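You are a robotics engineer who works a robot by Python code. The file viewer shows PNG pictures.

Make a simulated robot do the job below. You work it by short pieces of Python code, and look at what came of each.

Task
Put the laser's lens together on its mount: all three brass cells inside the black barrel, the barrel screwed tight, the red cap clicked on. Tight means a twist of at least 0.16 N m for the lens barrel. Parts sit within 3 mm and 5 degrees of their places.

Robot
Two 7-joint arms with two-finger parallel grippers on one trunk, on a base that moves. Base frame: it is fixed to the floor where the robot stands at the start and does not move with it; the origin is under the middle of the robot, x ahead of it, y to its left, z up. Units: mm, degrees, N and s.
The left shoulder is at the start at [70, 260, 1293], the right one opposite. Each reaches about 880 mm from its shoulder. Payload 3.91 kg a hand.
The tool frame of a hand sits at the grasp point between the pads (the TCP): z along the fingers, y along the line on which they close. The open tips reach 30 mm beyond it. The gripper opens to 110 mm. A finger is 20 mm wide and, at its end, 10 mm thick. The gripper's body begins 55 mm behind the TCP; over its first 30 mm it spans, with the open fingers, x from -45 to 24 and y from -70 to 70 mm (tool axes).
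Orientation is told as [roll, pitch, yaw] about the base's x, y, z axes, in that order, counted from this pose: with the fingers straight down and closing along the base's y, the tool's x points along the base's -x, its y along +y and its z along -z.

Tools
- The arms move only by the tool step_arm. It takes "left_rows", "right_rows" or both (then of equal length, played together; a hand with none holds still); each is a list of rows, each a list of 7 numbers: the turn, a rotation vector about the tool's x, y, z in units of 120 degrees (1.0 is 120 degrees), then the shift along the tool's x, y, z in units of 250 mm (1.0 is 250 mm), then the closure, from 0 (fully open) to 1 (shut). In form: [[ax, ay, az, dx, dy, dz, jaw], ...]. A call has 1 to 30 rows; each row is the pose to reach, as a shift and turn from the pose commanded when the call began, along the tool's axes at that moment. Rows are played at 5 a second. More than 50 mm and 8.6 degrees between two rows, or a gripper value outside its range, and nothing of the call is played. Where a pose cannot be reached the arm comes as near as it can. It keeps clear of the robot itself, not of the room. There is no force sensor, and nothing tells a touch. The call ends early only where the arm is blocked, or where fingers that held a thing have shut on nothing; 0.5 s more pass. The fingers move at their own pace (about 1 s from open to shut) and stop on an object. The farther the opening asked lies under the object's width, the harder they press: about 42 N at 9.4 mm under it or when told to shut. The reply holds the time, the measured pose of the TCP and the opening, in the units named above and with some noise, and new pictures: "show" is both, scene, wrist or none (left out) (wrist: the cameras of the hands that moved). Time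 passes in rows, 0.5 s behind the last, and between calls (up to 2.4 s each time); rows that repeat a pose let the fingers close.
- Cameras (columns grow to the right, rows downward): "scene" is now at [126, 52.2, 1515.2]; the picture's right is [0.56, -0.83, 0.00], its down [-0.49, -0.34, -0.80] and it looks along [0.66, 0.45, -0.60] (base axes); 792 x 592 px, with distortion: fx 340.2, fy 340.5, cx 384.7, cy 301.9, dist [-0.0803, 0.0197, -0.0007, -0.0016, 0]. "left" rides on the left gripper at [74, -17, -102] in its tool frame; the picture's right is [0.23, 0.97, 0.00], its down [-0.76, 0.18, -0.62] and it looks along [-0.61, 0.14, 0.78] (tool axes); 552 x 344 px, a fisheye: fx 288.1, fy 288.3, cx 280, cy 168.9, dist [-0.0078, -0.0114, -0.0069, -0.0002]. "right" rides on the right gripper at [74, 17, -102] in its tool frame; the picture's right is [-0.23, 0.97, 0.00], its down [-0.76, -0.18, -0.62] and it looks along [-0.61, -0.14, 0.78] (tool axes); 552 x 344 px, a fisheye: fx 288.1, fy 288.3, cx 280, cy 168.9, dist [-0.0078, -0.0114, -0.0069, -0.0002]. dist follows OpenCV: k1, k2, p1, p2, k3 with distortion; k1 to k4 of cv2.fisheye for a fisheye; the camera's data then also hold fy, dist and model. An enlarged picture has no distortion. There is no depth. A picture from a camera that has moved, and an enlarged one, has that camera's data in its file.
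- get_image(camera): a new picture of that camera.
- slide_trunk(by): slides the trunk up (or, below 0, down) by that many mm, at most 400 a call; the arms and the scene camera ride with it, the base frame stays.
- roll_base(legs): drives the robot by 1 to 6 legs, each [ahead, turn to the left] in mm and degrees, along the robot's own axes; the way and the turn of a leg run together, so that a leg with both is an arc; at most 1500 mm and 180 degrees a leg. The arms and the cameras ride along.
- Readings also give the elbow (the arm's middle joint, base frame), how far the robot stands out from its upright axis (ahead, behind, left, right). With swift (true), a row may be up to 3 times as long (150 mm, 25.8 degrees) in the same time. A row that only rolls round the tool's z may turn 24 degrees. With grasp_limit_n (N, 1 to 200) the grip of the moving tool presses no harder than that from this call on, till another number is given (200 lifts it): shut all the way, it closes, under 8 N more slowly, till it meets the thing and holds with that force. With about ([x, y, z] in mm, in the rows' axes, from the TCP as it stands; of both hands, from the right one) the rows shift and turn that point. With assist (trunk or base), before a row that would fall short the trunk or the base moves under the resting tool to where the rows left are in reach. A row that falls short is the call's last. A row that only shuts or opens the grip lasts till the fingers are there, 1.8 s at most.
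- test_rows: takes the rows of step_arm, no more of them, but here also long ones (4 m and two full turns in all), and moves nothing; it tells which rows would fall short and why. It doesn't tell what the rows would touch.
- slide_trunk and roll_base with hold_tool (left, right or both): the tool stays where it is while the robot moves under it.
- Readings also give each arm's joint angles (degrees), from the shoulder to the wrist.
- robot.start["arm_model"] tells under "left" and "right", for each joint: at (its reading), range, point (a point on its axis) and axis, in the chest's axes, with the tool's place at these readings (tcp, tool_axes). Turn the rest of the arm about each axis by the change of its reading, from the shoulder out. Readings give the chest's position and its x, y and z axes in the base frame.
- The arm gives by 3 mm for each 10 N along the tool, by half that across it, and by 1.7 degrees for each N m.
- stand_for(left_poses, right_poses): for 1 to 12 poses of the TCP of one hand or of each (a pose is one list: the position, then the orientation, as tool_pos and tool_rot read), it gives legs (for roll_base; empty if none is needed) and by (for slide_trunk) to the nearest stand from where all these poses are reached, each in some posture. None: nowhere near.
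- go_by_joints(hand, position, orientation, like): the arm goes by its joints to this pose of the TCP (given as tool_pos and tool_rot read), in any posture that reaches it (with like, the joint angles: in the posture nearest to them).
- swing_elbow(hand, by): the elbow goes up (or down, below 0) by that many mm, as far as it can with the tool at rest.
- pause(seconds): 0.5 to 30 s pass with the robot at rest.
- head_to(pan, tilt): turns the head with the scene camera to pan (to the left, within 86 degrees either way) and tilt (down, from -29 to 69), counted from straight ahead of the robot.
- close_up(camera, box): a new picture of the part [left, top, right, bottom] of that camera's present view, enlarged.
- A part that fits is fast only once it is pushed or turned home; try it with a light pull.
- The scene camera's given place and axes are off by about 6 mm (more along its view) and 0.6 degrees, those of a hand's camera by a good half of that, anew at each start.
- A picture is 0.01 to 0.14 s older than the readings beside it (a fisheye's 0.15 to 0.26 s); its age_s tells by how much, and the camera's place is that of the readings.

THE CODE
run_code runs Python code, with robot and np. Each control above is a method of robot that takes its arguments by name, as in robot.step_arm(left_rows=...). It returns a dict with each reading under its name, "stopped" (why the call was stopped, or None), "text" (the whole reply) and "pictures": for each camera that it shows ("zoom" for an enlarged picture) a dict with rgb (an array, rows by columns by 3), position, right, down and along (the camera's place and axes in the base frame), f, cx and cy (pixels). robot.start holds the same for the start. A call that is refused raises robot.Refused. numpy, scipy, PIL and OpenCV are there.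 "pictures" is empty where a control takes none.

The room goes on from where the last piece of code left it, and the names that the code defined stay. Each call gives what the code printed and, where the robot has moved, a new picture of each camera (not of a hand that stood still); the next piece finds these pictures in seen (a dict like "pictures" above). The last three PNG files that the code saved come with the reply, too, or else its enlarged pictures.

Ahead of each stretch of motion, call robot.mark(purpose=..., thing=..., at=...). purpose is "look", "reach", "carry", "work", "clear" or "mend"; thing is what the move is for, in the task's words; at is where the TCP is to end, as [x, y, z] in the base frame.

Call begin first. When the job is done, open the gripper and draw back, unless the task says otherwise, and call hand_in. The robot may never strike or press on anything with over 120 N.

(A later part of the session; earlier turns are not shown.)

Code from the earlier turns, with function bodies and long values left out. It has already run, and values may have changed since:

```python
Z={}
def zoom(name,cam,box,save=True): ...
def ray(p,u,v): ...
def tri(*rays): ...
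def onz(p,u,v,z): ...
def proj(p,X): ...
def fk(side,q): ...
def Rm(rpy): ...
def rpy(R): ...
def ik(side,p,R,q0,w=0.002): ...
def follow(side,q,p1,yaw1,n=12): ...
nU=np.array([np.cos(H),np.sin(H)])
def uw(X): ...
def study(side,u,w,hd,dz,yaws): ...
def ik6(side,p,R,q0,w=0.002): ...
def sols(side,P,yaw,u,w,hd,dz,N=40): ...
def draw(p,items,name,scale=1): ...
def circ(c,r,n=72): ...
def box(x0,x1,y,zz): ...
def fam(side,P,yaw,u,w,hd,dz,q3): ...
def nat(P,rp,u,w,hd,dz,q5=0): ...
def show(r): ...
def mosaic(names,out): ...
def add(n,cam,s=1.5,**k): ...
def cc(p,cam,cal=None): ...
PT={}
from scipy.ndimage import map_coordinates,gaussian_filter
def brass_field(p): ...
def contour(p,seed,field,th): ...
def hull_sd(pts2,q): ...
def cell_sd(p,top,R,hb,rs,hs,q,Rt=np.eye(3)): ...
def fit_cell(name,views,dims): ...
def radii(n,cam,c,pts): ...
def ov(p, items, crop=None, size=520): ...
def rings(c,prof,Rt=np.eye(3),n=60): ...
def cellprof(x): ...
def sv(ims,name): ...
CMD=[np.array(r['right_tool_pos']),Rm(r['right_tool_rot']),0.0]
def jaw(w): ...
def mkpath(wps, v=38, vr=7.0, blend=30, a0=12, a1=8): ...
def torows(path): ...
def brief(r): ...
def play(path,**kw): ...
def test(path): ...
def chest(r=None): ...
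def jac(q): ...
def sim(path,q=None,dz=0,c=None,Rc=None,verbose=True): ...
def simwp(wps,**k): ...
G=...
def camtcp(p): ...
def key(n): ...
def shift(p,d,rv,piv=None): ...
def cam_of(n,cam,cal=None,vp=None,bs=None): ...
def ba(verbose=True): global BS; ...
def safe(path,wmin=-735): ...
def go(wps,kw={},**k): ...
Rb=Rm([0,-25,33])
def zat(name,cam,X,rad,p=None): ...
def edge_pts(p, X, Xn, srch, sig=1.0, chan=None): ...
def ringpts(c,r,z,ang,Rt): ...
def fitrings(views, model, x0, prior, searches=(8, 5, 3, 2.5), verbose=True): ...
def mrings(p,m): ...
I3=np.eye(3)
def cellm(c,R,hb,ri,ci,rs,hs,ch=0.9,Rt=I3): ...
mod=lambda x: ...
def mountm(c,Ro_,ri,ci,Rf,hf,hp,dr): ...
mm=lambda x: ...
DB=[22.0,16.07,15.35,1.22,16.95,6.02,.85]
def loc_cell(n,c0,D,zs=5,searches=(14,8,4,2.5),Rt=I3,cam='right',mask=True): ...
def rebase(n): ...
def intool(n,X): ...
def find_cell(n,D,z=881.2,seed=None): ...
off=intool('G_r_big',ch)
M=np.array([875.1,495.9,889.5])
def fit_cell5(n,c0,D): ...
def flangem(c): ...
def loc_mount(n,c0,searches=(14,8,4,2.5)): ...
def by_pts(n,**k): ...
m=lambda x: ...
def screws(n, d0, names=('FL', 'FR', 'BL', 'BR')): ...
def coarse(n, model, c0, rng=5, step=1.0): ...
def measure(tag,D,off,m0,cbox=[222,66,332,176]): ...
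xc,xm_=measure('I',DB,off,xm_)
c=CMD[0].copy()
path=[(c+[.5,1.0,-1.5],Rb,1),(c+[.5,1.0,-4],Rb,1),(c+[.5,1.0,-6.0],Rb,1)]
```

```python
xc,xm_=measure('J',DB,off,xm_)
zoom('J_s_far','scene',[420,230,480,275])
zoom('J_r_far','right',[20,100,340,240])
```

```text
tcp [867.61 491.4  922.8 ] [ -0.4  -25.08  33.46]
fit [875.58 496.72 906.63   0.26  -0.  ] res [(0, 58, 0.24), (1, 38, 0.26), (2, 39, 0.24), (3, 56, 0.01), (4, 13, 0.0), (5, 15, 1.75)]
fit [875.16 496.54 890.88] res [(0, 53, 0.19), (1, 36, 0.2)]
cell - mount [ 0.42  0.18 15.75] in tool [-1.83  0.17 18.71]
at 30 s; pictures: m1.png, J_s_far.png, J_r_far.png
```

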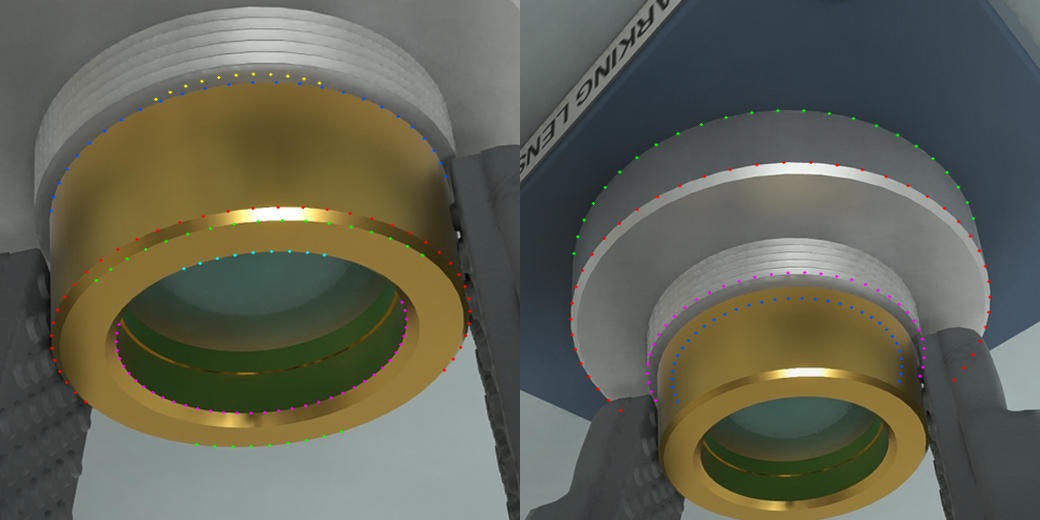

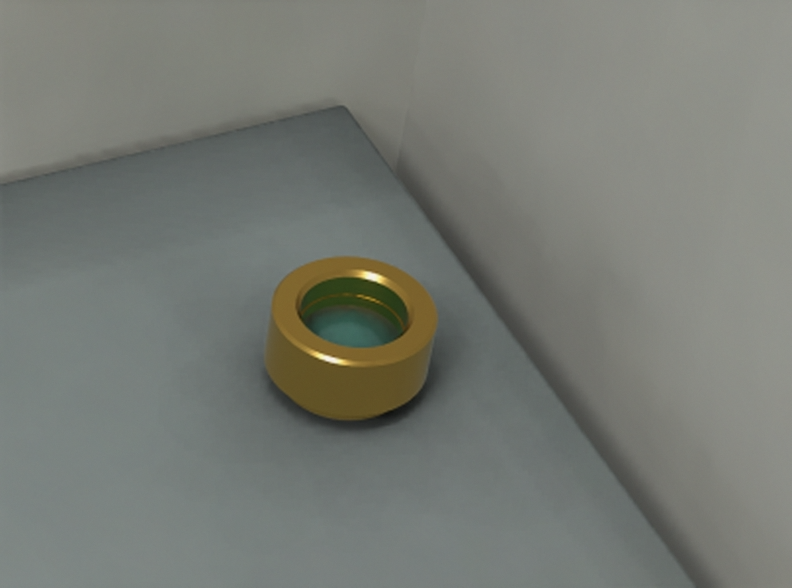

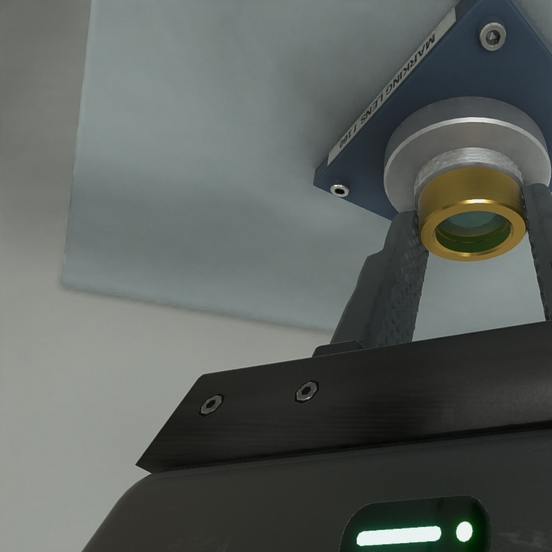

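```python
p=cc(Z['J_s_far'],'scene')
print('mid',onz(p,354,311,881),uw(onz(p,354,311,881)),'corner',uw(onz(p,344,105,859)),'edge',uw(onz(p,690,585,859)))
rs=[]
for n,cam,pts in [('far','scene',[(392,205),(402,0)]),('J_s_far','scene',[(397,175),(427,0)]),('A_s_far','scene',[(431,210),(461,0)]),('r2','right',[(145,362),(192,455)]),('r1','right',[(222,503),(270,551)])]:
    for u,v in pts:
        o,d=ray(cam_of(n,cam),u,v);d=d.copy();d[2]=0;o=o.copy();o[2]=0;d/=np.linalg.norm(d);rs.append((o,d))
        print(n,[uw(o+d*(U-o[:2]@nU)/(d[:2]@nU))[1].round() for U in(1150,1160,1170)])
print(uw(tri(*rs)[0]))
cm=PT['mid'].copy();cm[2]=881
for tilt,yaw in [(35,30),(38,30),(38,36)]:
    Rmid=Rm([0,-tilt,yaw]);Gm=G(cm,876,Rmid)
    path=mkpath([(CMD[0]+[0,0,48],Rb,jaw(62)),(Gm+[-35,-20,60],Rmid,jaw(60)),(Gm+[-14,-8,26],Rmid,jaw(60)),(Gm,Rmid,jaw(60))]);print(tilt,yaw,safe(path))
```

```text
mid [1176.02  600.83  881.  ] [1054.17 -795.46] corner [1146.27 -841.14] edge [ 967.06 -839.52]
far [np.float64(-863.0), np.float64(-870.0), np.float64(-877.0)]
far [np.float64(-861.0), np.float64(-869.0), np.float64(-876.0)]
J_s_far [np.float64(-863.0), np.float64(-869.0), np.float64(-876.0)]
J_s_far [np.float64(-862.0), np.float64(-869.0), np.float64(-875.0)]
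A_s_far [np.float64(-862.0), np.float64(-869.0), np.float64(-875.0)]
A_s_far [np.float64(-860.0), np.float64(-866.0), np.float64(-873.0)]
r2 [np.float64(-859.0), np.float64(-864.0), np.float64(-868.0)]
r2 [np.float64(-858.0), np.float64(-863.0), np.float64(-867.0)]
r1 [np.float64(-844.0), np.float64(-849.0), np.float64(-854.0)]
r1 [np.float64(-842.0), np.float64(-847.0), np.float64(-852.0)]
[1102.85 -829.16]
sim end [  47.9   16.2   -4.8   31.8    6.7  -50.1   27.6  657.4 -677.1 1130.8    0. ] | min q6 -106.0 min elbow w -701.0 min q4 32.0 max err 0.1
15 rows; every row is in reach
35 30 True
sim end [  45.4   16.7   -7.6   35.5    7.2  -49.1   30.3  647.4 -680.1 1119.     0. ] | min q6 -106.0 min elbow w -703.0 min q4 36.0 max err 0.1
15 rows; every row is in reach
38 30 True
sim end [  43.5   16.6   -1.4   38.6    4.5  -48.3   22.1  639.4 -683.  1110.4    0. ] | min q6 -106.0 min elbow w -702.0 min q4 39.0 max err 0.0
15 rows; every row is in reach
38 36 True
at 30 s; pictures: scene
```

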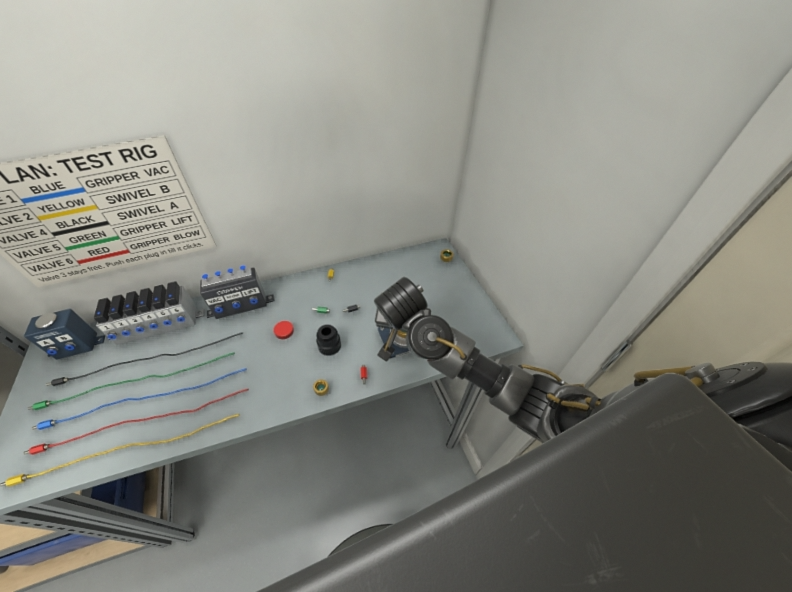

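```python
SEAT1=CMD[0].copy()
Rmid=Rm([0,-35,30]);cm=np.array([1176.5,601,881.]);Gm=G(cm,877,Rmid)
robot.mark(purpose='clear',thing='large brass cell',at=[float(a) for a in CMD[0]])
r=play([(CMD[0],Rb,jaw(62))])
robot.mark(purpose='reach',thing='middle brass cell',at=[float(a) for a in Gm])
r=go([(CMD[0]+[4,2,40],Rb,jaw(62)),(Gm+[-55,-32,48],Rmid,jaw(62)),(Gm+[-24,-14,24],Rmid,jaw(62))],blend=[18,20])
```

```text
t 31.2 stopped None pos [868.0, 489.6, 919.6] rot [-0.5, -25.0, 33.3] w 62.5
  err [-0.91 -1.14 -0.02] cmd [868.91 490.74 919.62] [  0. -25.  33.] q [18.6, 19.5, -33.4, 103.3, 19.2, -99.6, 48.1] elbow [ 506. -696.] 1017.2 chest [427.6, 90.2, 1352.1]
   {"right joints allow a turn about the tool's z of": [150.0, -270.0]}
sim end [  39.1   16.8   -4.9   53.4    8.2  -63.3   27.9  620.1 -684.5 1089.8    0.1] | min q6 -104.0 min elbow w -700.0 min q4 53.0 max err 0.1
13 rows; every row is in reach
t 34.1 stopped None pos [1138.5, 578.4, 921.9] rot [-0.2, -34.9, 30.1] w 62.5
  err [-1.58 -1.43  0.42] cmd [1140.08  579.83  921.48] [ -0. -35.  30.] q [39.0, 16.8, -4.7, 53.6, 8.7, -63.7, 27.3] elbow [ 617. -683.] 1088.4 chest [427.6, 90.2, 1352.1]
   {"right joints allow a turn about the tool's z of": [300.0, -340.0]}
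at 34 s; pictures: scene, right
```

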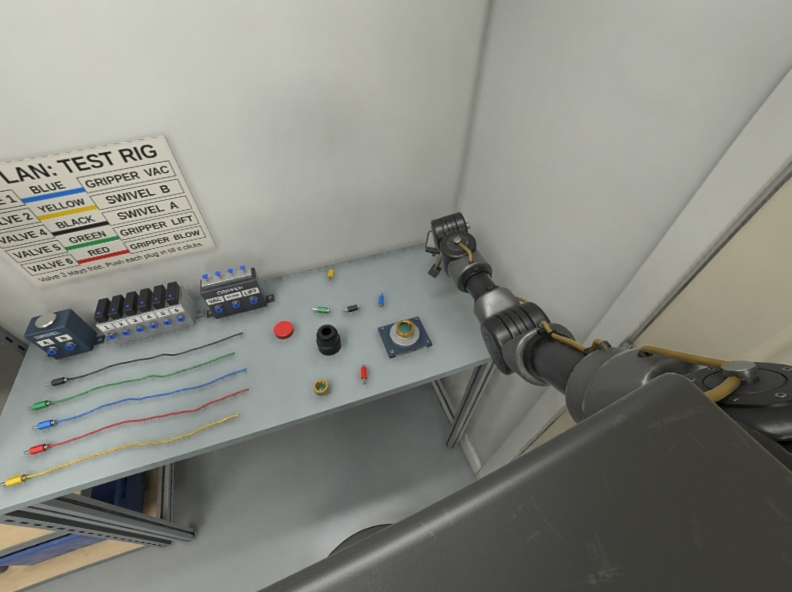

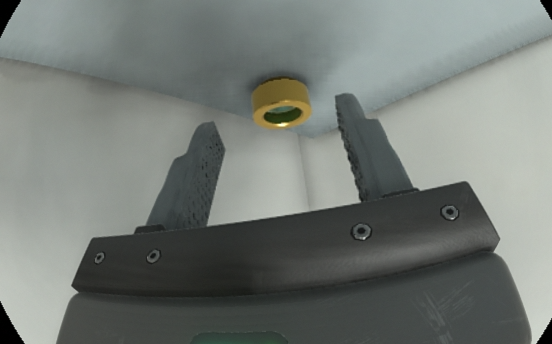

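```python
zat('K_mid','right',cm-[0,0,9],30)
zat('K_s','scene',M+[0,0,5],60)
print(camtcp(Z['K_mid']),CMD[0])
DM=[19.0,16.07,12.35,1.22,13.95,6.02,.85]
c1,im=find_cell('K_mid',DM)
p=cc(Z['K_mid'],'right');mod=lambda x:cellm(x[:3],*x[3:])
x=fitrings([p],mod,np.r_[c1,DM],[5,5,5,.001,1,1,.3,1,1,.2],searches=(4,3,2.5))
sv([im,ov(p,mrings(p,mod(x)))],'m1');mosaic(['K_s'],'m2')
```

```text
(array([1139.4 ,  578.99,  922.41]), array([ -0.23, -34.88,  30.08])) [1140.08  579.83  921.48]
fit [1178.89  602.42  879.91] res [(0, 57, 0.49), (1, 33, 0.24), (2, 24, 0.13), (3, 56, 0.25), (4, 13, 0.24), (5, 16, 0.01)]
fit [1179.05  602.48  879.81   19.     16.13   12.38    1.23   13.96    5.99    0.82] res [(0, 57, 0.27), (1, 33, 0.24), (2, 24, 0.22), (3, 56, 0.25), (4, 13, 0.25), (5, 16, 0.01)]
at 34 s; pictures: m1.png, m2.png
```

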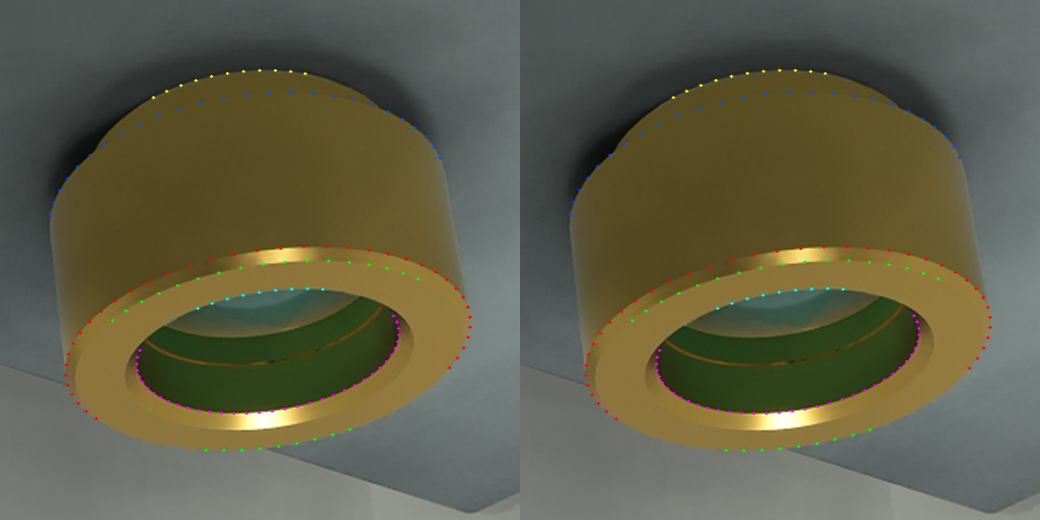

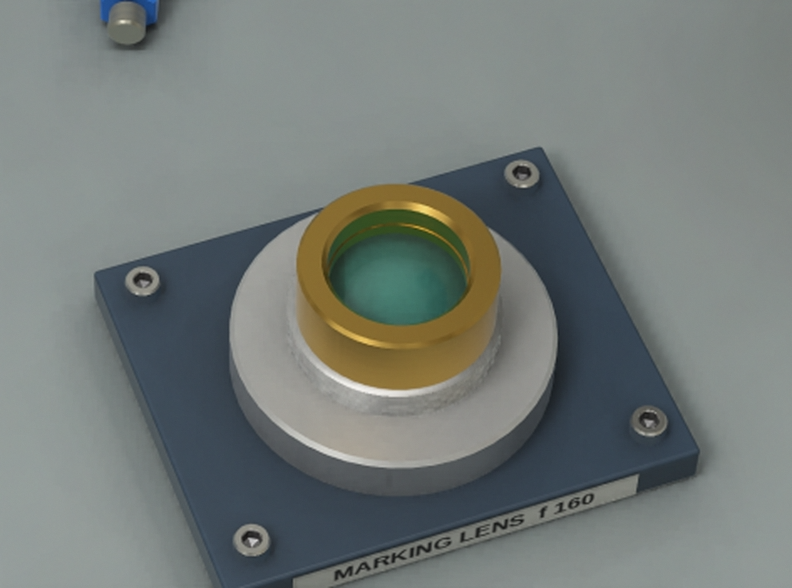

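```python
cm=c1+CMD[0]-camtcp(Z['K_mid'])[0];cm[2]=(cm[2]+c1[2])/2
fw=lambda R:np.r_[R[:2,2]/np.linalg.norm(R[:2,2]),0]
Gm=G(cm,cm[2]-3.8,Rmid)+2.5*fw(Rmid)
robot.mark(purpose='reach',thing='middle brass cell',at=[float(a) for a in Gm])
path=mkpath([(Gm,Rmid,jaw(56))],v=20)+[(Gm,Rmid,1.0)]
assert safe(path);r=play(path,grasp_limit_n=20)
```

```text
sim end [  49.7   16.3   -5.4   28.1    6.   -48.2   28.2  664.6 -676.7 1140.3    0. ] | min q6 -62.0 min elbow w -683.0 min q4 28.0 max err 0.1
6 rows; every row is in reach
t 37.3 stopped None pos [1169.5, 596.6, 895.9] rot [-0.5, -34.8, 30.1] w 37.7
  err [ 0.17 -0.74 -0.22] cmd [1169.33  597.34  896.12] [  0. -35.  30.] q [49.9, 16.2, -5.6, 27.8, 6.3, -48.3, 28.2] elbow [ 665. -677.] 1140.2 chest [427.4, 90.1, 1352.1]
   {"right joints allow a turn about the tool's z of": [190.0, -260.0]}
at 37 s; pictures: scene, right
```

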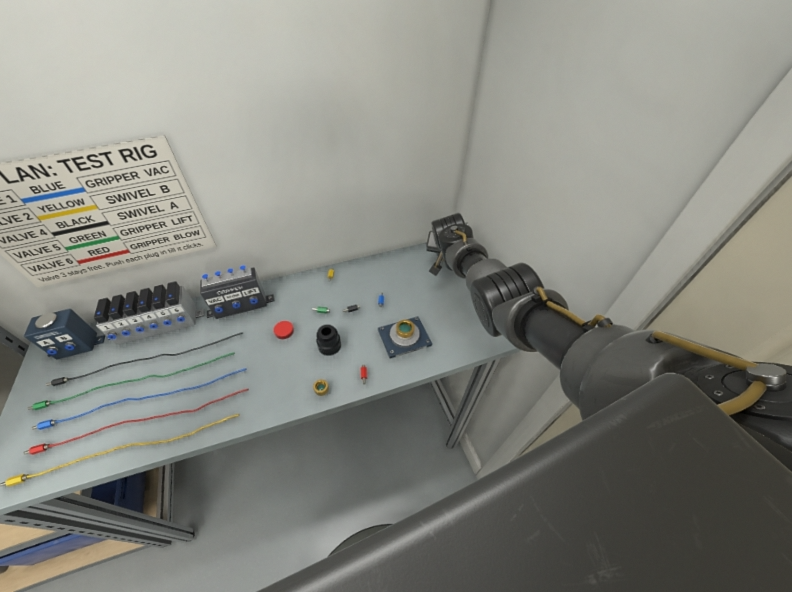

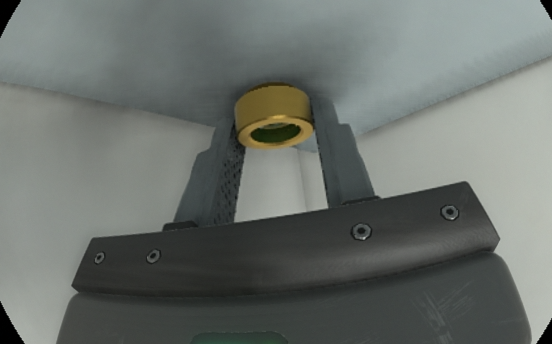

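```python
CB=[226,66,326,166]
zoom('L_mid','right',CB,save=False)
ch,im=find_cell('L_mid',DM,z=880);xc,im=fit_cell5('L_mid',ch,DM)
off=intool('L_mid',xc[:3]);print(off,camtcp(Z['L_mid']),'lowest finger corner under cell top',(Rmid@(np.array([10,0,30])-off))[2])
sv([im],'m1')
```

```text
fit [1177.07  602.03  881.54] res [(0, 56, 0.51), (1, 39, 0.24), (2, 20, 0.23), (3, 56, 0.25), (4, 13, 0.25), (5, 16, 0.03)]
fit [1177.03  602.    881.56    0.09    0.13] res [(0, 56, 0.28), (1, 39, 0.25), (2, 20, 0.21), (3, 56, 0.01), (4, 13, 0.0), (5, 16, 0.27)]
[ 0.66  0.18 16.8 ] (array([1169.21,  597.4 ,  895.72]), array([ -0.43, -34.91,  30.14])) lowest finger corner under cell top -16.166196184512504
at 37 s; pictures: m1.png
```

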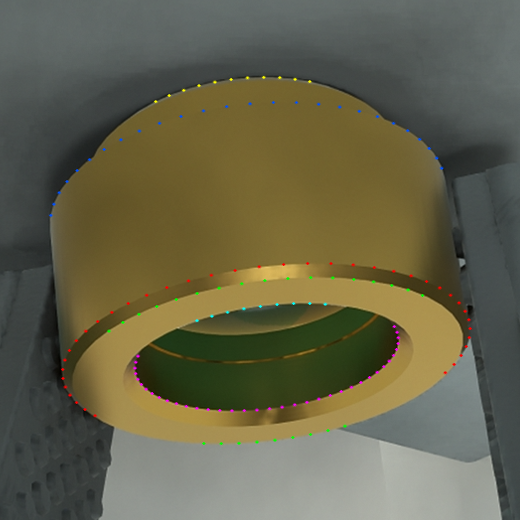

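```python
MC=SEAT1+Rb@np.array([-1.8,.18,18.65])-[0.4,0.2,16];print('mount in commanded terms',MC)
tgt=MC+[0,0,16+22+3]-Rmid@off
robot.mark(purpose='carry',thing='middle brass cell',at=[float(a) for a in tgt-[0,0,9]])
r=go([(CMD[0]+[-22,-12,50],Rmid,1),(tgt+[0,0,15],Rmid,1),(tgt,Rmid,1)],blend=[25,7],a1=7)
```

```text
mount in commanded terms [876.39 495.87 887.48]
sim end [  29.1   30.   -57.4  106.9   28.3 -100.9   63.2  552.7 -749.6 1062.4    0. ] | min q6 -103.0 min elbow w -751.0 min q4 33.0 max err 0.0
14 rows; every row is in reach
Traceback (most recent call last):
  File "code51", line 4, in <module>
    r=go([(CMD[0]+[-22,-12,50],Rmid,1),(tgt+[0,0,15],Rmid,1),(tgt,Rmid,1)],blend=[25,7],a1=7)
  File "code30", line 6, in go
    if not safe(path): raise RuntimeError('not played')
                       ^^^^^^^^^^^^^^^^^^^^^^^^^^^^^^^^
RuntimeError: not played
at 37 s; pictures: scene
```

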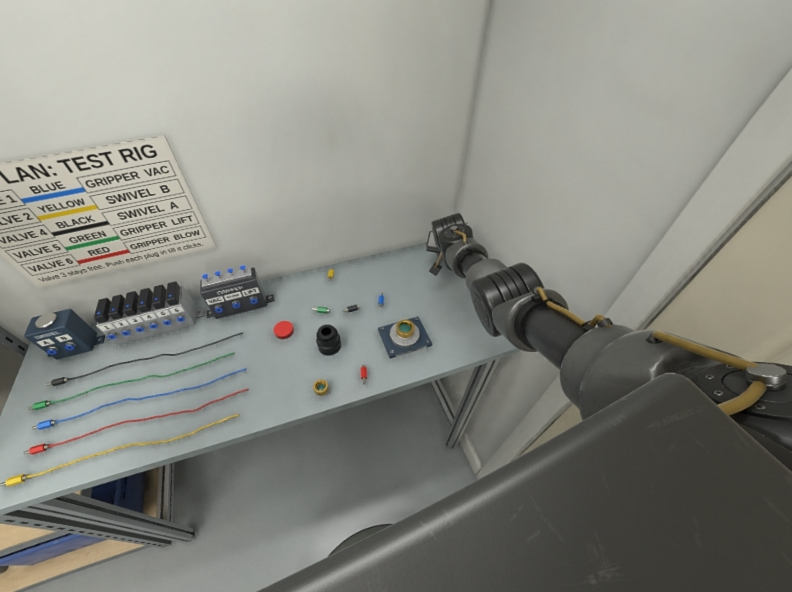

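```python
xc,xm_=measure('N',DM,off,M-[0,0,1.5],CB)
```

```text
tcp [1169.21  597.4   895.72] [ -0.43 -34.91  30.14]
fit [1177.02  602.    881.56    0.09    0.13] res [(0, 56, 0.28), (1, 39, 0.25), (2, 20, 0.2), (3, 56, 0.02), (4, 13, 0.01), (5, 16, 0.27)]
fit [871.49 501.07 889.46] res [(0, 11, 1.44), (1, 11, 0.86)]
cell - mount [305.53 100.93  -7.89] in tool [ 0.67  0.18 16.8 ]
at 37 s; pictures: m1.png
```

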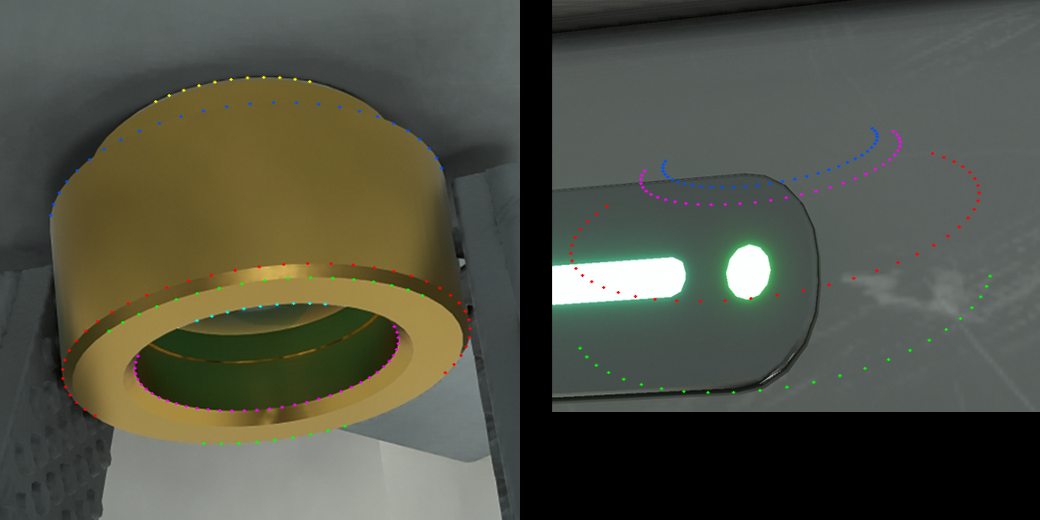

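```python
for yaw in (45,52,60):
    R2=Rm([0,-35,yaw]);tgt=MC+[0,0,16+22+3]-R2@off
    print(yaw,safe(mkpath([(CMD[0]+[-22,-12,50],Rmid,1),(tgt+[0,0,15],R2,1),(tgt,R2,1)],blend=[25,7],a1=7)))
R2=Rm([0,-35,52]);tgt=MC+[0,0,16+22+3]-R2@off
robot.mark(purpose='carry',thing='middle brass cell',at=[float(a) for a in tgt-[0,0,9]])
r=go([(CMD[0]+[-22,-12,50],Rmid,1),(tgt+[0,0,15],R2,1),(tgt,R2,1)],blend=[25,7],a1=7)
```

```text
sim end [  18.    27.   -40.3  110.8   19.3  -91.7   46.2  501.  -741.7 1030.2    0. ] | min q6 -94.0 min elbow w -742.0 min q4 33.0 max err 0.0
14 rows; every row is in reach
45 False
sim end [  12.1   22.   -28.5  112.1   12.7  -87.8   35.6  470.7 -717.9 1009.3    0. ] | min q6 -90.0 min elbow w -718.0 min q4 33.0 max err 0.0
14 rows; every row is in reach
52 True
sim end [   6.8   12.2  -12.4  113.     2.   -84.5   21.8  439.  -665.6  987.     0. ] | min q6 -87.0 min elbow w -685.0 min q4 33.0 max err 0.1
14 rows; every row is in reach
60 True
sim end [  12.1   22.   -28.5  112.1   12.7  -87.8   35.6  470.7 -717.9 1009.3    0. ] | min q6 -90.0 min elbow w -718.0 min q4 33.0 max err 0.0
14 rows; every row is in reach
t 40.6 stopped None pos [869.6, 487.5, 942.7] rot [-0.3, -34.8, 52.3] w 37.7
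  err [-1.34 -1.1   0.08] cmd [870.94 488.6  942.62] [  0. -35.  52.] q [12.3, 22.1, -29.0, 112.2, 13.8, -88.3, 34.9] elbow [ 473. -715.] 1010.2 chest [427.5, 90.0, 1352.1]
   {"right joints allow a turn about the tool's z of": [180.0, -270.0]}
at 41 s; pictures: scene, right
```

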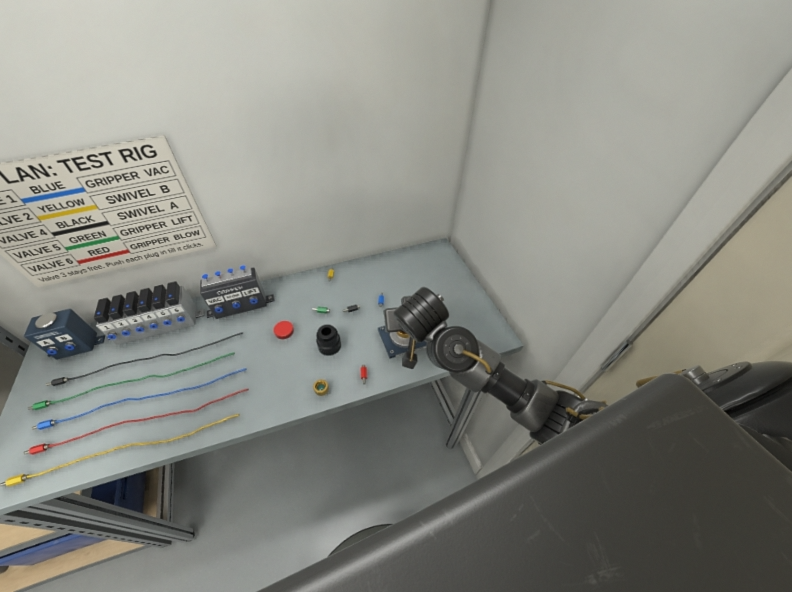

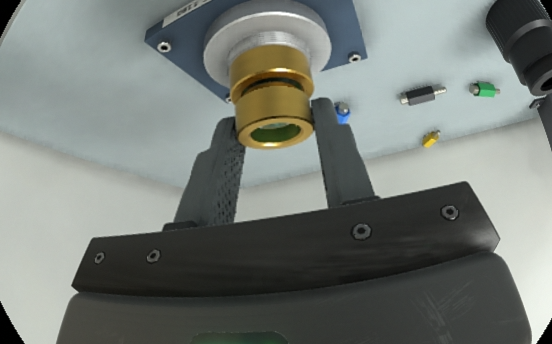

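```python
xc,xm_=measure('N',DM,off,M-[0,0,1.5],CB)
def lowm(c,R): return [(c,I3,R,-.85,[(-100,100)]),(c,I3,R-.85,0,[(-50,50)]),(c,I3,R,-16.07,[(-76,76)]),(c,I3,R-5.43,0,[(-50,50)])]
p=cc(Z['Nm'],'right');xl=fitrings([p],lambda c:lowm(c,22),xm_+[0,0,15.8],[3,3,3],searches=(3,2.5));print(xl-xm_,xc[:3]-xl)
sv([ov(p,mrings(p,lowm(xl,22)))],'m2')
```

```text
tcp [871.77 489.29 943.12] [ -0.33 -34.78  52.41]
fit [877.34 496.65 928.92   0.01   0.27] res [(0, 57, 0.49), (1, 39, 0.25), (2, 39, 0.26), (3, 56, 0.0), (4, 13, 0.0), (5, 16, 1.61)]
fit [876.63 497.73 890.18] res [(0, 60, 0.25), (1, 36, 0.23)]
cell - mount [ 0.71 -1.08 38.74] in tool [ 0.52  0.18 16.93]
fit [876.86 497.55 905.89] res [(0, 51, 0.2), (1, 26, 0.23), (2, 39, 0.05), (3, 26, 0.01)]
[ 0.23 -0.18 15.71] [ 0.49 -0.9  23.03]
at 41 s; pictures: m1.png, m2.png
```

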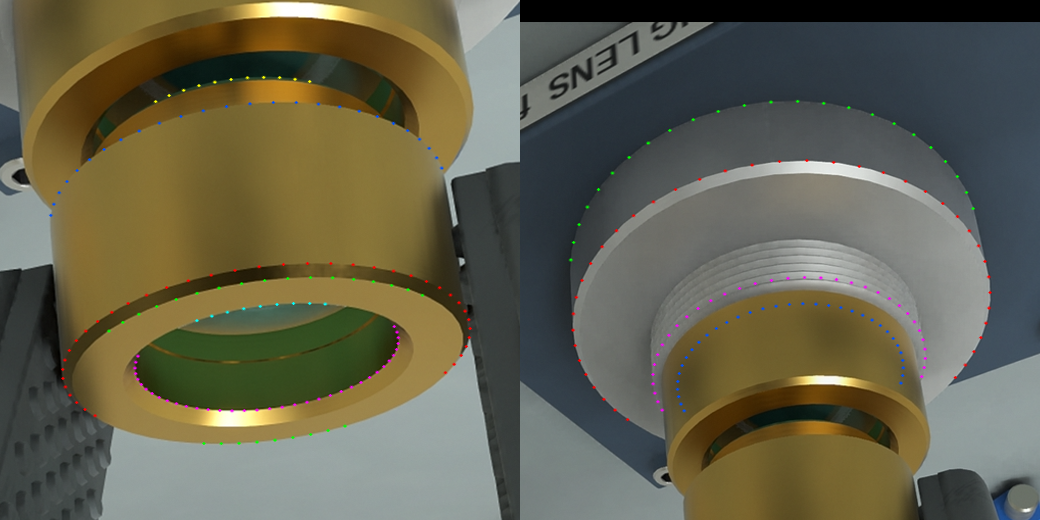

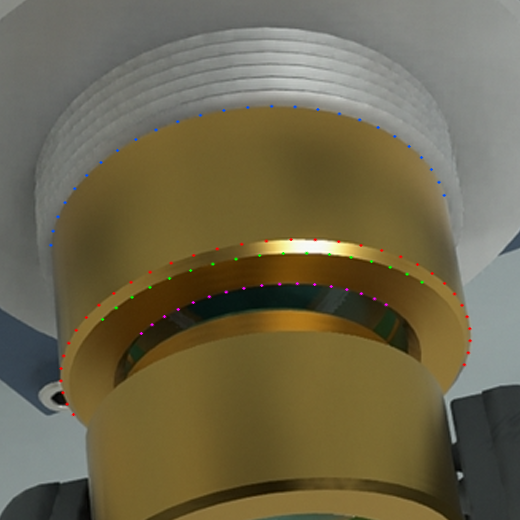

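```python
c=CMD[0].copy();d=np.array([-.5,.85,0])
path=[(c+d+[0,0,-1.2],R2,1),(c+d+[0,0,-4],R2,1),(c+d+[0,0,-6.4],R2,1)]
assert safe(path);r=play(path)
```

```text
sim end [  12.    22.1  -29.3  111.1   13.9  -86.7   35.3  470.2 -718.3 1009.3    0. ] | min q6 -88.0 min elbow w -718.0 min q4 111.0 max err 0.0
3 rows; every row is in reach
t 41.4 stopped None pos [870.7, 489.7, 936.9] rot [-0.3, -34.8, 52.3] w 37.7
  err [0.26 0.25 0.68] cmd [870.44 489.45 936.22] [  0. -35.  52.] q [12.2, 22.1, -29.3, 111.1, 13.8, -87.1, 35.2] elbow [ 469. -717.] 1008.4 chest [427.6, 90.2, 1352.1]
   {"right joints allow a turn about the tool's z of": [190.0, -280.0]}
at 41 s; pictures: scene, right
```

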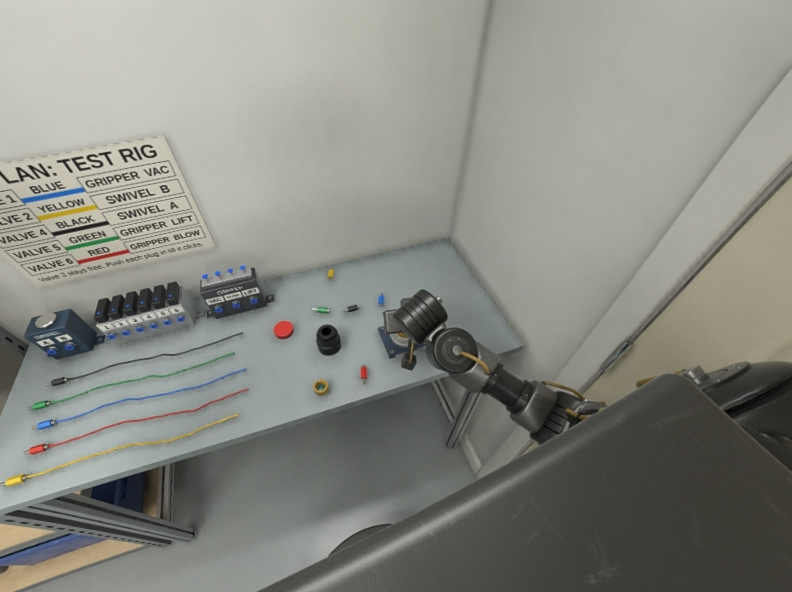

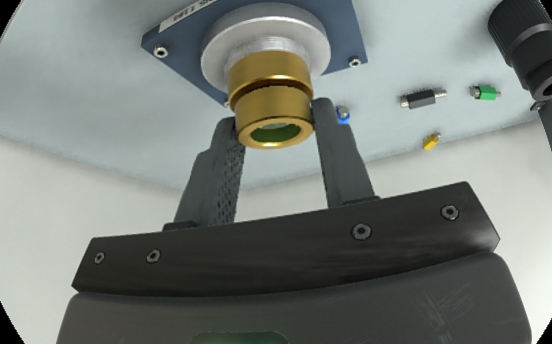

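```python
xc,xm_=measure('O',DM,off,xm_,CB)
cs=PT['small'].copy();cs[2]=881
for tilt,ys,ym in [(30,75,58),(33,80,58),(30,85,55)]:
    Rs_=Rm([0,-tilt,ys]);R3=Rm([0,-tilt,ym]);Gs=G(cs,878,Rs_)
    path=mkpath([(CMD[0]+[-8,-4,36],R2,jaw(58)),(Gs+[10,-10,55],Rs_,jaw(58)),(Gs+[0,-8,26],Rs_,jaw(58))]);print(safe(path))
    print(safe(path+[(Gs,Rs_,.5),(Gs+[0,0,70],Rs_,.5),(G(MC,955,R3),R3,.5),(G(MC,932,R3),R3,.5),(G(MC,965,R3),R3,.5)]))
```

```text
tcp [870.34 490.88 936.44] [ -0.27 -34.85  52.19]
fit [875.85 498.17 922.29   0.06   0.3 ] res [(0, 57, 0.48), (1, 39, 0.24), (2, 39, 0.04), (3, 56, 0.01), (4, 13, 0.02), (5, 3, 1.54)]
fit [875.5  497.99 887.73] res [(0, 60, 0.24), (1, 36, 0.24)]
cell - mount [ 0.35  0.18 34.56] in tool [ 0.58  0.19 16.84]
sim end [  20.4   11.7  -56.   109.9    5.4  -92.5   46.   510.1 -637.9 1005.8    0. ] | min q6 -97.0 min elbow w -722.0 min q4 110.0 max err 0.1
12 rows; every row is in reach
True
sim end [  12.7   13.2  -16.2  116.9   14.4  -99.    14.6  475.8 -667.1  997.2    0. ] | min q6 -100.0 min elbow w -722.0 min q4 105.0 max err 84.3
17 rows; every row is in reach
False
sim end [  19.4   13.8  -56.4  111.5    4.8  -87.8   43.1  504.7 -652.1 1005.4    0. ] | min q6 -94.0 min elbow w -722.0 min q4 111.0 max err 0.1
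12 rows; every row is in reach
True
sim end [  11.4   14.8  -17.6  118.    13.1  -95.6   17.9  467.8 -677.7  996.9    0. ] | min q6 -96.0 min elbow w -722.0 min q4 106.0 max err 88.0
17 rows; every row is in reach
False
sim end [  13.2    8.   -45.2  111.2    5.5  -88.7   25.7  468.8 -620.7  989.2    0. ] | min q6 -94.0 min elbow w -722.0 min q4 111.0 max err 0.1
12 rows; every row is in reach
True
sim end [  13.7   15.3  -19.3  116.7   14.1  -99.7   20.8  481.9 -679.  1001.8    0. ] | min q6 -100.0 min elbow w -722.0 min q4 106.0 max err 97.6
17 rows; every row is in reach
False
at 41 s; pictures: scene, m1.png
```

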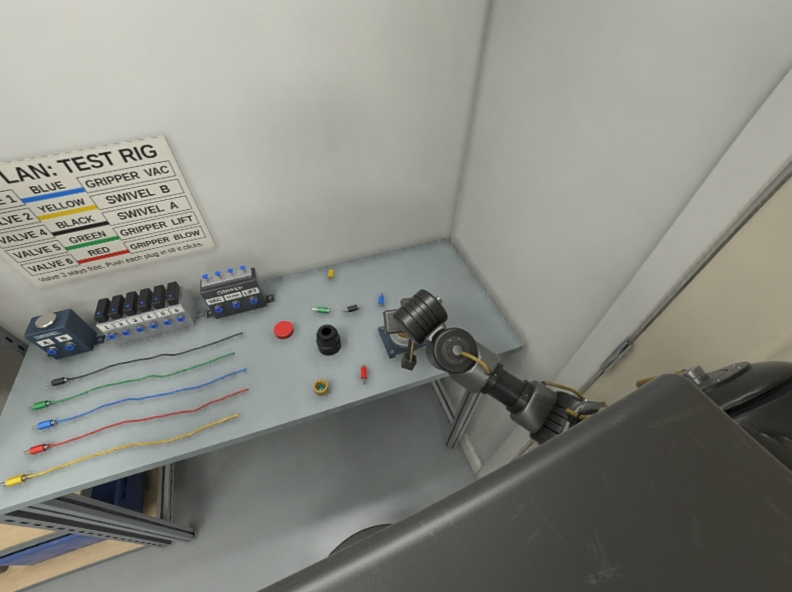

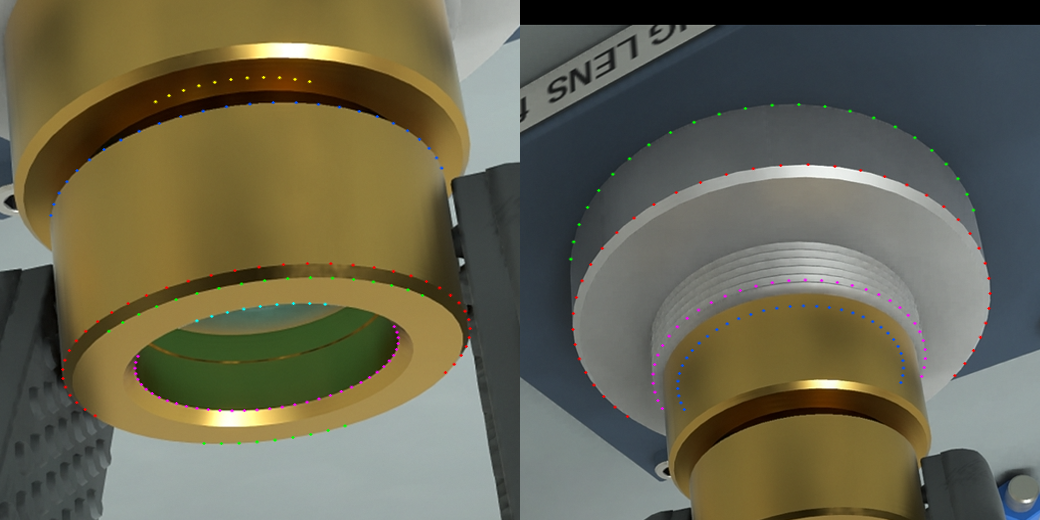

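```python
c=CMD[0]+[0,0,-2.4]
path=[(c,R2,1),(c,R2,1)];assert safe(path);r=play(path)
robot.mark(purpose='clear',thing='middle brass cell',at=[float(a) for a in c])
r=play([(c,R2,jaw(58))]);SEAT2=c.copy()
Rs_=Rm([0,-30,80]);Gs=G(cs,878,Rs_)
robot.mark(purpose='reach',thing='small brass cell',at=[float(a) for a in Gs])
r=go([(CMD[0]+[-10,-13,42],R2,jaw(58)),(Gs+[14,-16,52],Rs_,jaw(58)),(Gs+[-2,-12,25],Rs_,jaw(58))],blend=[14,16])
```

```text
sim end [  11.9   22.1  -29.5  110.9   13.9  -86.3   35.4  469.6 -718.5 1009.1    0. ] | min q6 -86.0 min elbow w -719.0 min q4 111.0 max err 0.0
2 rows; every row is in reach
t 41.9 stopped None pos [870.8, 489.4, 936.8] rot [-0.1, -34.9, 52.2] w 37.7
  err [ 0.36 -0.05  2.98] cmd [870.44 489.45 933.82] [  0. -35.  52.] q [12.1, 22.1, -29.3, 111.1, 13.9, -86.8, 35.2] elbow [ 469. -718.] 1009.0 chest [426.8, 88.5, 1352.2]
   {"right joints allow a turn about the tool's z of": [190.0, -280.0]}
t 42.8 stopped None pos [869.6, 488.4, 935.1] rot [-0.1, -34.8, 52.1] w 57.7
  err [-0.84 -1.05  1.28] cmd [870.44 489.45 933.82] [  0. -35.  52.] q [12.0, 22.2, -29.5, 110.9, 13.9, -86.5, 35.4] elbow [ 469. -718.] 1009.0 chest [426.8, 89.0, 1352.1]
   {"right joints allow a turn about the tool's z of": [190.0, -280.0]}
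sim end [  17.    10.8  -51.8  111.     5.5  -90.4   37.2  489.5 -634.7  997.8    0. ] | min q6 -95.0 min elbow w -726.0 min q4 111.0 max err 0.1
12 rows; every row is in reach
t 45.6 stopped None pos [636.5, 504.3, 924.9] rot [-0.5, -30.0, 80.2] w 57.7
  err [-0.81 -0.34  0.25] cmd [637.31 504.64 924.65] [  0. -30.  80.] q [17.6, 11.0, -52.7, 111.0, 5.1, -91.0, 38.6] elbow [ 493. -638.] 1002.5 chest [426.7, 89.0, 1352.1]
   {"right joints allow a turn about the tool's z of": [180.0, -260.0]}
at 46 s; pictures: scene, right
```

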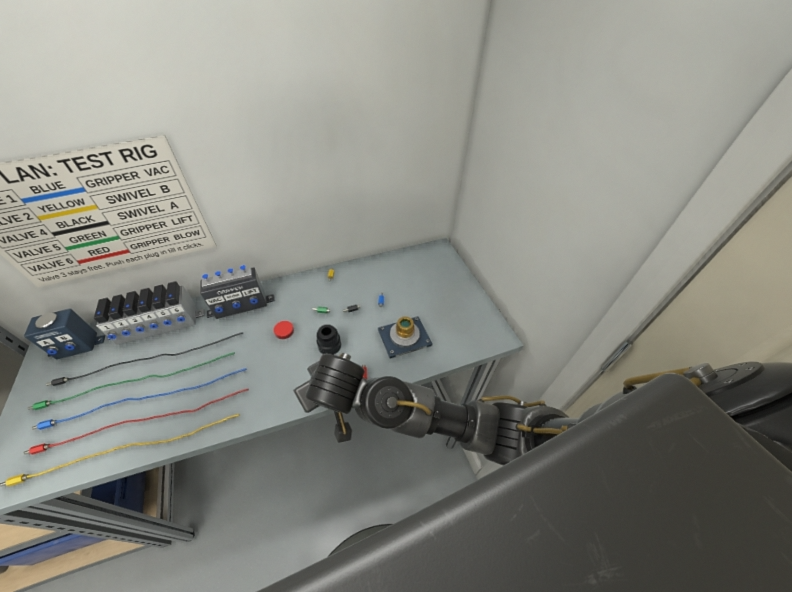

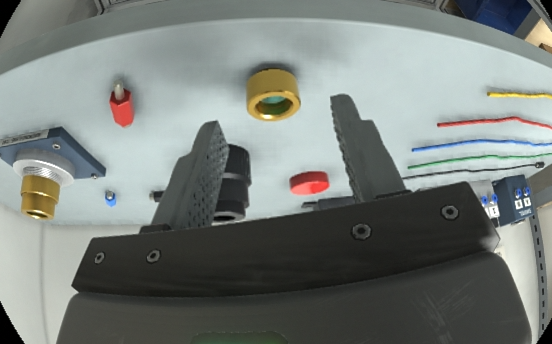

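```python
zat('P_stack','right',M+[0,0,8],40);zat('P_s','scene',M+[0,0,8],50);zat('P_small','right',cs-[0,0,9],27)
def stackfit(n,cam,Rs,m0=M):
    p=cc(Z[n],cam)
    def full(c): return flangem(c)+sum([lowm(c+[0,0,15.75+16*i],R) for i,R in enumerate(Rs[:1])],[])
    g=gaussian_filter(p['rgb'].astype(float),(1.2,1.2,0));gm=gaussian_filter(np.minimum(np.sqrt((np.gradient(g,axis=0)**2+np.gradient(g,axis=1)**2).sum(2)),12),1.0)
    X=np.vstack([a for a,_ in mrings(p,full(m0))]);t=np.arange(-5,5.1,.5);D=np.stack(np.meshgrid(t,t,t),-1).reshape(-1,3)
    q=proj(p,(X[None]+D[:,None]).reshape(-1,3));c=m0+D[map_coordinates(gm,[q[:,1],q[:,0]],order=1).reshape(len(D),-1).mean(1).argmax()]
    c=fitrings([p],full,c,[3,3,3],searches=(3,2.5))
    m=flangem(c)+sum([lowm(c+[0,0,15.75+16*i],R) for i,R in enumerate(Rs)],[])
    R=Rs[-1];m+=[(c+[0,0,15.75+16*(len(Rs)-1)],I3,R-.85,0,[(100,260)])]
    return c,ov(p,mrings(p,m),size=700)
c_,i1=stackfit('P_stack','right',[22,19]);c_,i2=stackfit('P_s','scene',[22,19]);sv([i1,i2],'m1')
DS=[16.0,16.07,10.35,1.22,10.95,6.02,.85]
c1,im=find_cell('P_small',DS)
p=cc(Z['P_small'],'right')
x=fitrings([p],mod,np.r_[c1,DS],[5,5,5,.001,1,1,.3,1,1,.2],searches=(8,5,3,2.5))
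sv([im,ov(p,mrings(p,mod(x)))],'m2');print(camtcp(Z['P_small']),CMD[0])
```

```text
fit [876.09 497.   888.85] res [(0, 60, 0.25), (1, 36, 0.25), (2, 51, 0.51), (3, 26, 0.26), (4, 39, 0.25), (5, 26, 1.74)]
fit [874.95 496.22 889.57] res [(0, 60, 0.99), (1, 36, 0.72), (2, 51, 0.77), (3, 26, 0.49), (4, 39, 0.53), (5, 12, 0.75)]
fit [642.53 530.53 881.48] res [(0, 57, 0.25), (1, 38, 0.24), (2, 39, 0.01), (3, 56, 0.24), (4, 13, 0.5), (5, 16, 0.38)]
fit [642.56 530.63 881.42  16.    16.12  10.33   1.23  11.1    5.91   0.82] res [(0, 57, 0.25), (1, 38, 0.25), (2, 39, 0.23), (3, 56, 0.2), (4, 13, 0.08), (5, 16, 0.01)]
(array([635.91, 505.58, 924.84]), array([ -0.58, -29.91,  80.21])) [637.31 504.64 924.65]
at 46 s; pictures: m1.png, m2.png
```

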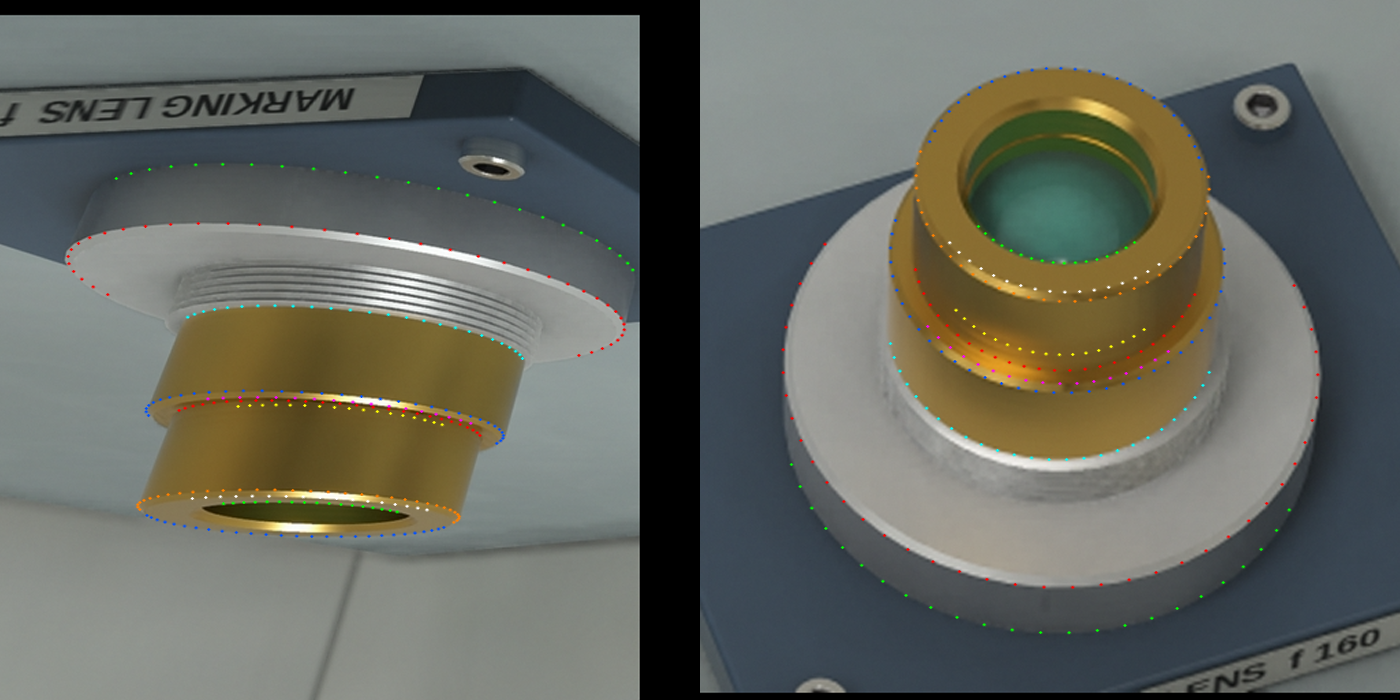

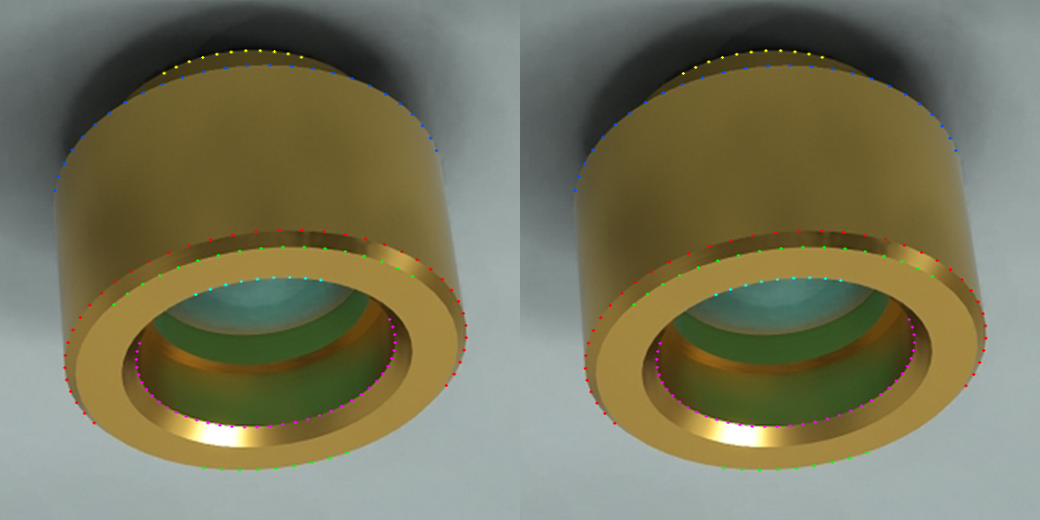

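```python
cs=c1+0.5*(CMD[0]-camtcp(Z['P_small'])[0])
Gs=G(cs,cs[2]-3.8,Rs_)+1.5*fw(Rs_)
robot.mark(purpose='reach',thing='small brass cell',at=[float(a) for a in Gs])
path=mkpath([(Gs,Rs_,jaw(50))],v=20)+[(Gs,Rs_,1.0)]
assert safe(path);r=play(path,grasp_limit_n=20)
zoom('Q_small','right',CB,save=False)
ch,im=find_cell('Q_small',DS,z=881);xc,im=fit_cell5('Q_small',ch,DS)
off=intool('Q_small',xc[:3]);print(off,camtcp(Z['Q_small']),'lowest finger corner under cell top',(Rs_@(np.array([10,0,30])-off))[2])
sv([im],'m1')
```

```text
sim end [  16.5    9.7  -50.4  105.1    4.7  -85.1   36.4  487.1 -628.5  996.4    0. ] | min q6 -90.0 min elbow w -634.0 min q4 105.0 max err 0.0
5 rows; every row is in reach
t 48.1 stopped None pos [640.2, 520.2, 899.0] rot [-0.4, -29.9, 80.1] w 31.3
  err [-1.12  0.97 -0.23] cmd [641.32 519.23 899.23] [  0. -30.  80.] q [17.1, 10.1, -51.5, 105.2, 4.8, -85.7, 37.4] elbow [ 492. -630.] 997.2 chest [426.9, 88.8, 1352.2]
   {"right joints allow a turn about the tool's z of": [180.0, -360.0]}
fit [640.72 531.97 881.02] res [(0, 53, 0.51), (1, 39, 0.01), (2, 34, 0.13), (3, 56, 0.01), (4, 13, 0.24), (5, 16, 0.26)]
fit [640.71 531.94 881.04  -0.1    0.12] res [(0, 53, 0.48), (1, 39, 0.25), (2, 34, 0.0), (3, 55, 0.01), (4, 13, 0.02), (5, 16, 0.01)]
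[-1.39  0.21 20.83] (array([638.8 , 520.52, 898.41]), array([ -0.43, -29.87,  80.23])) lowest finger corner under cell top -13.636419943936946
at 48 s; pictures: scene, right, m1.png
```

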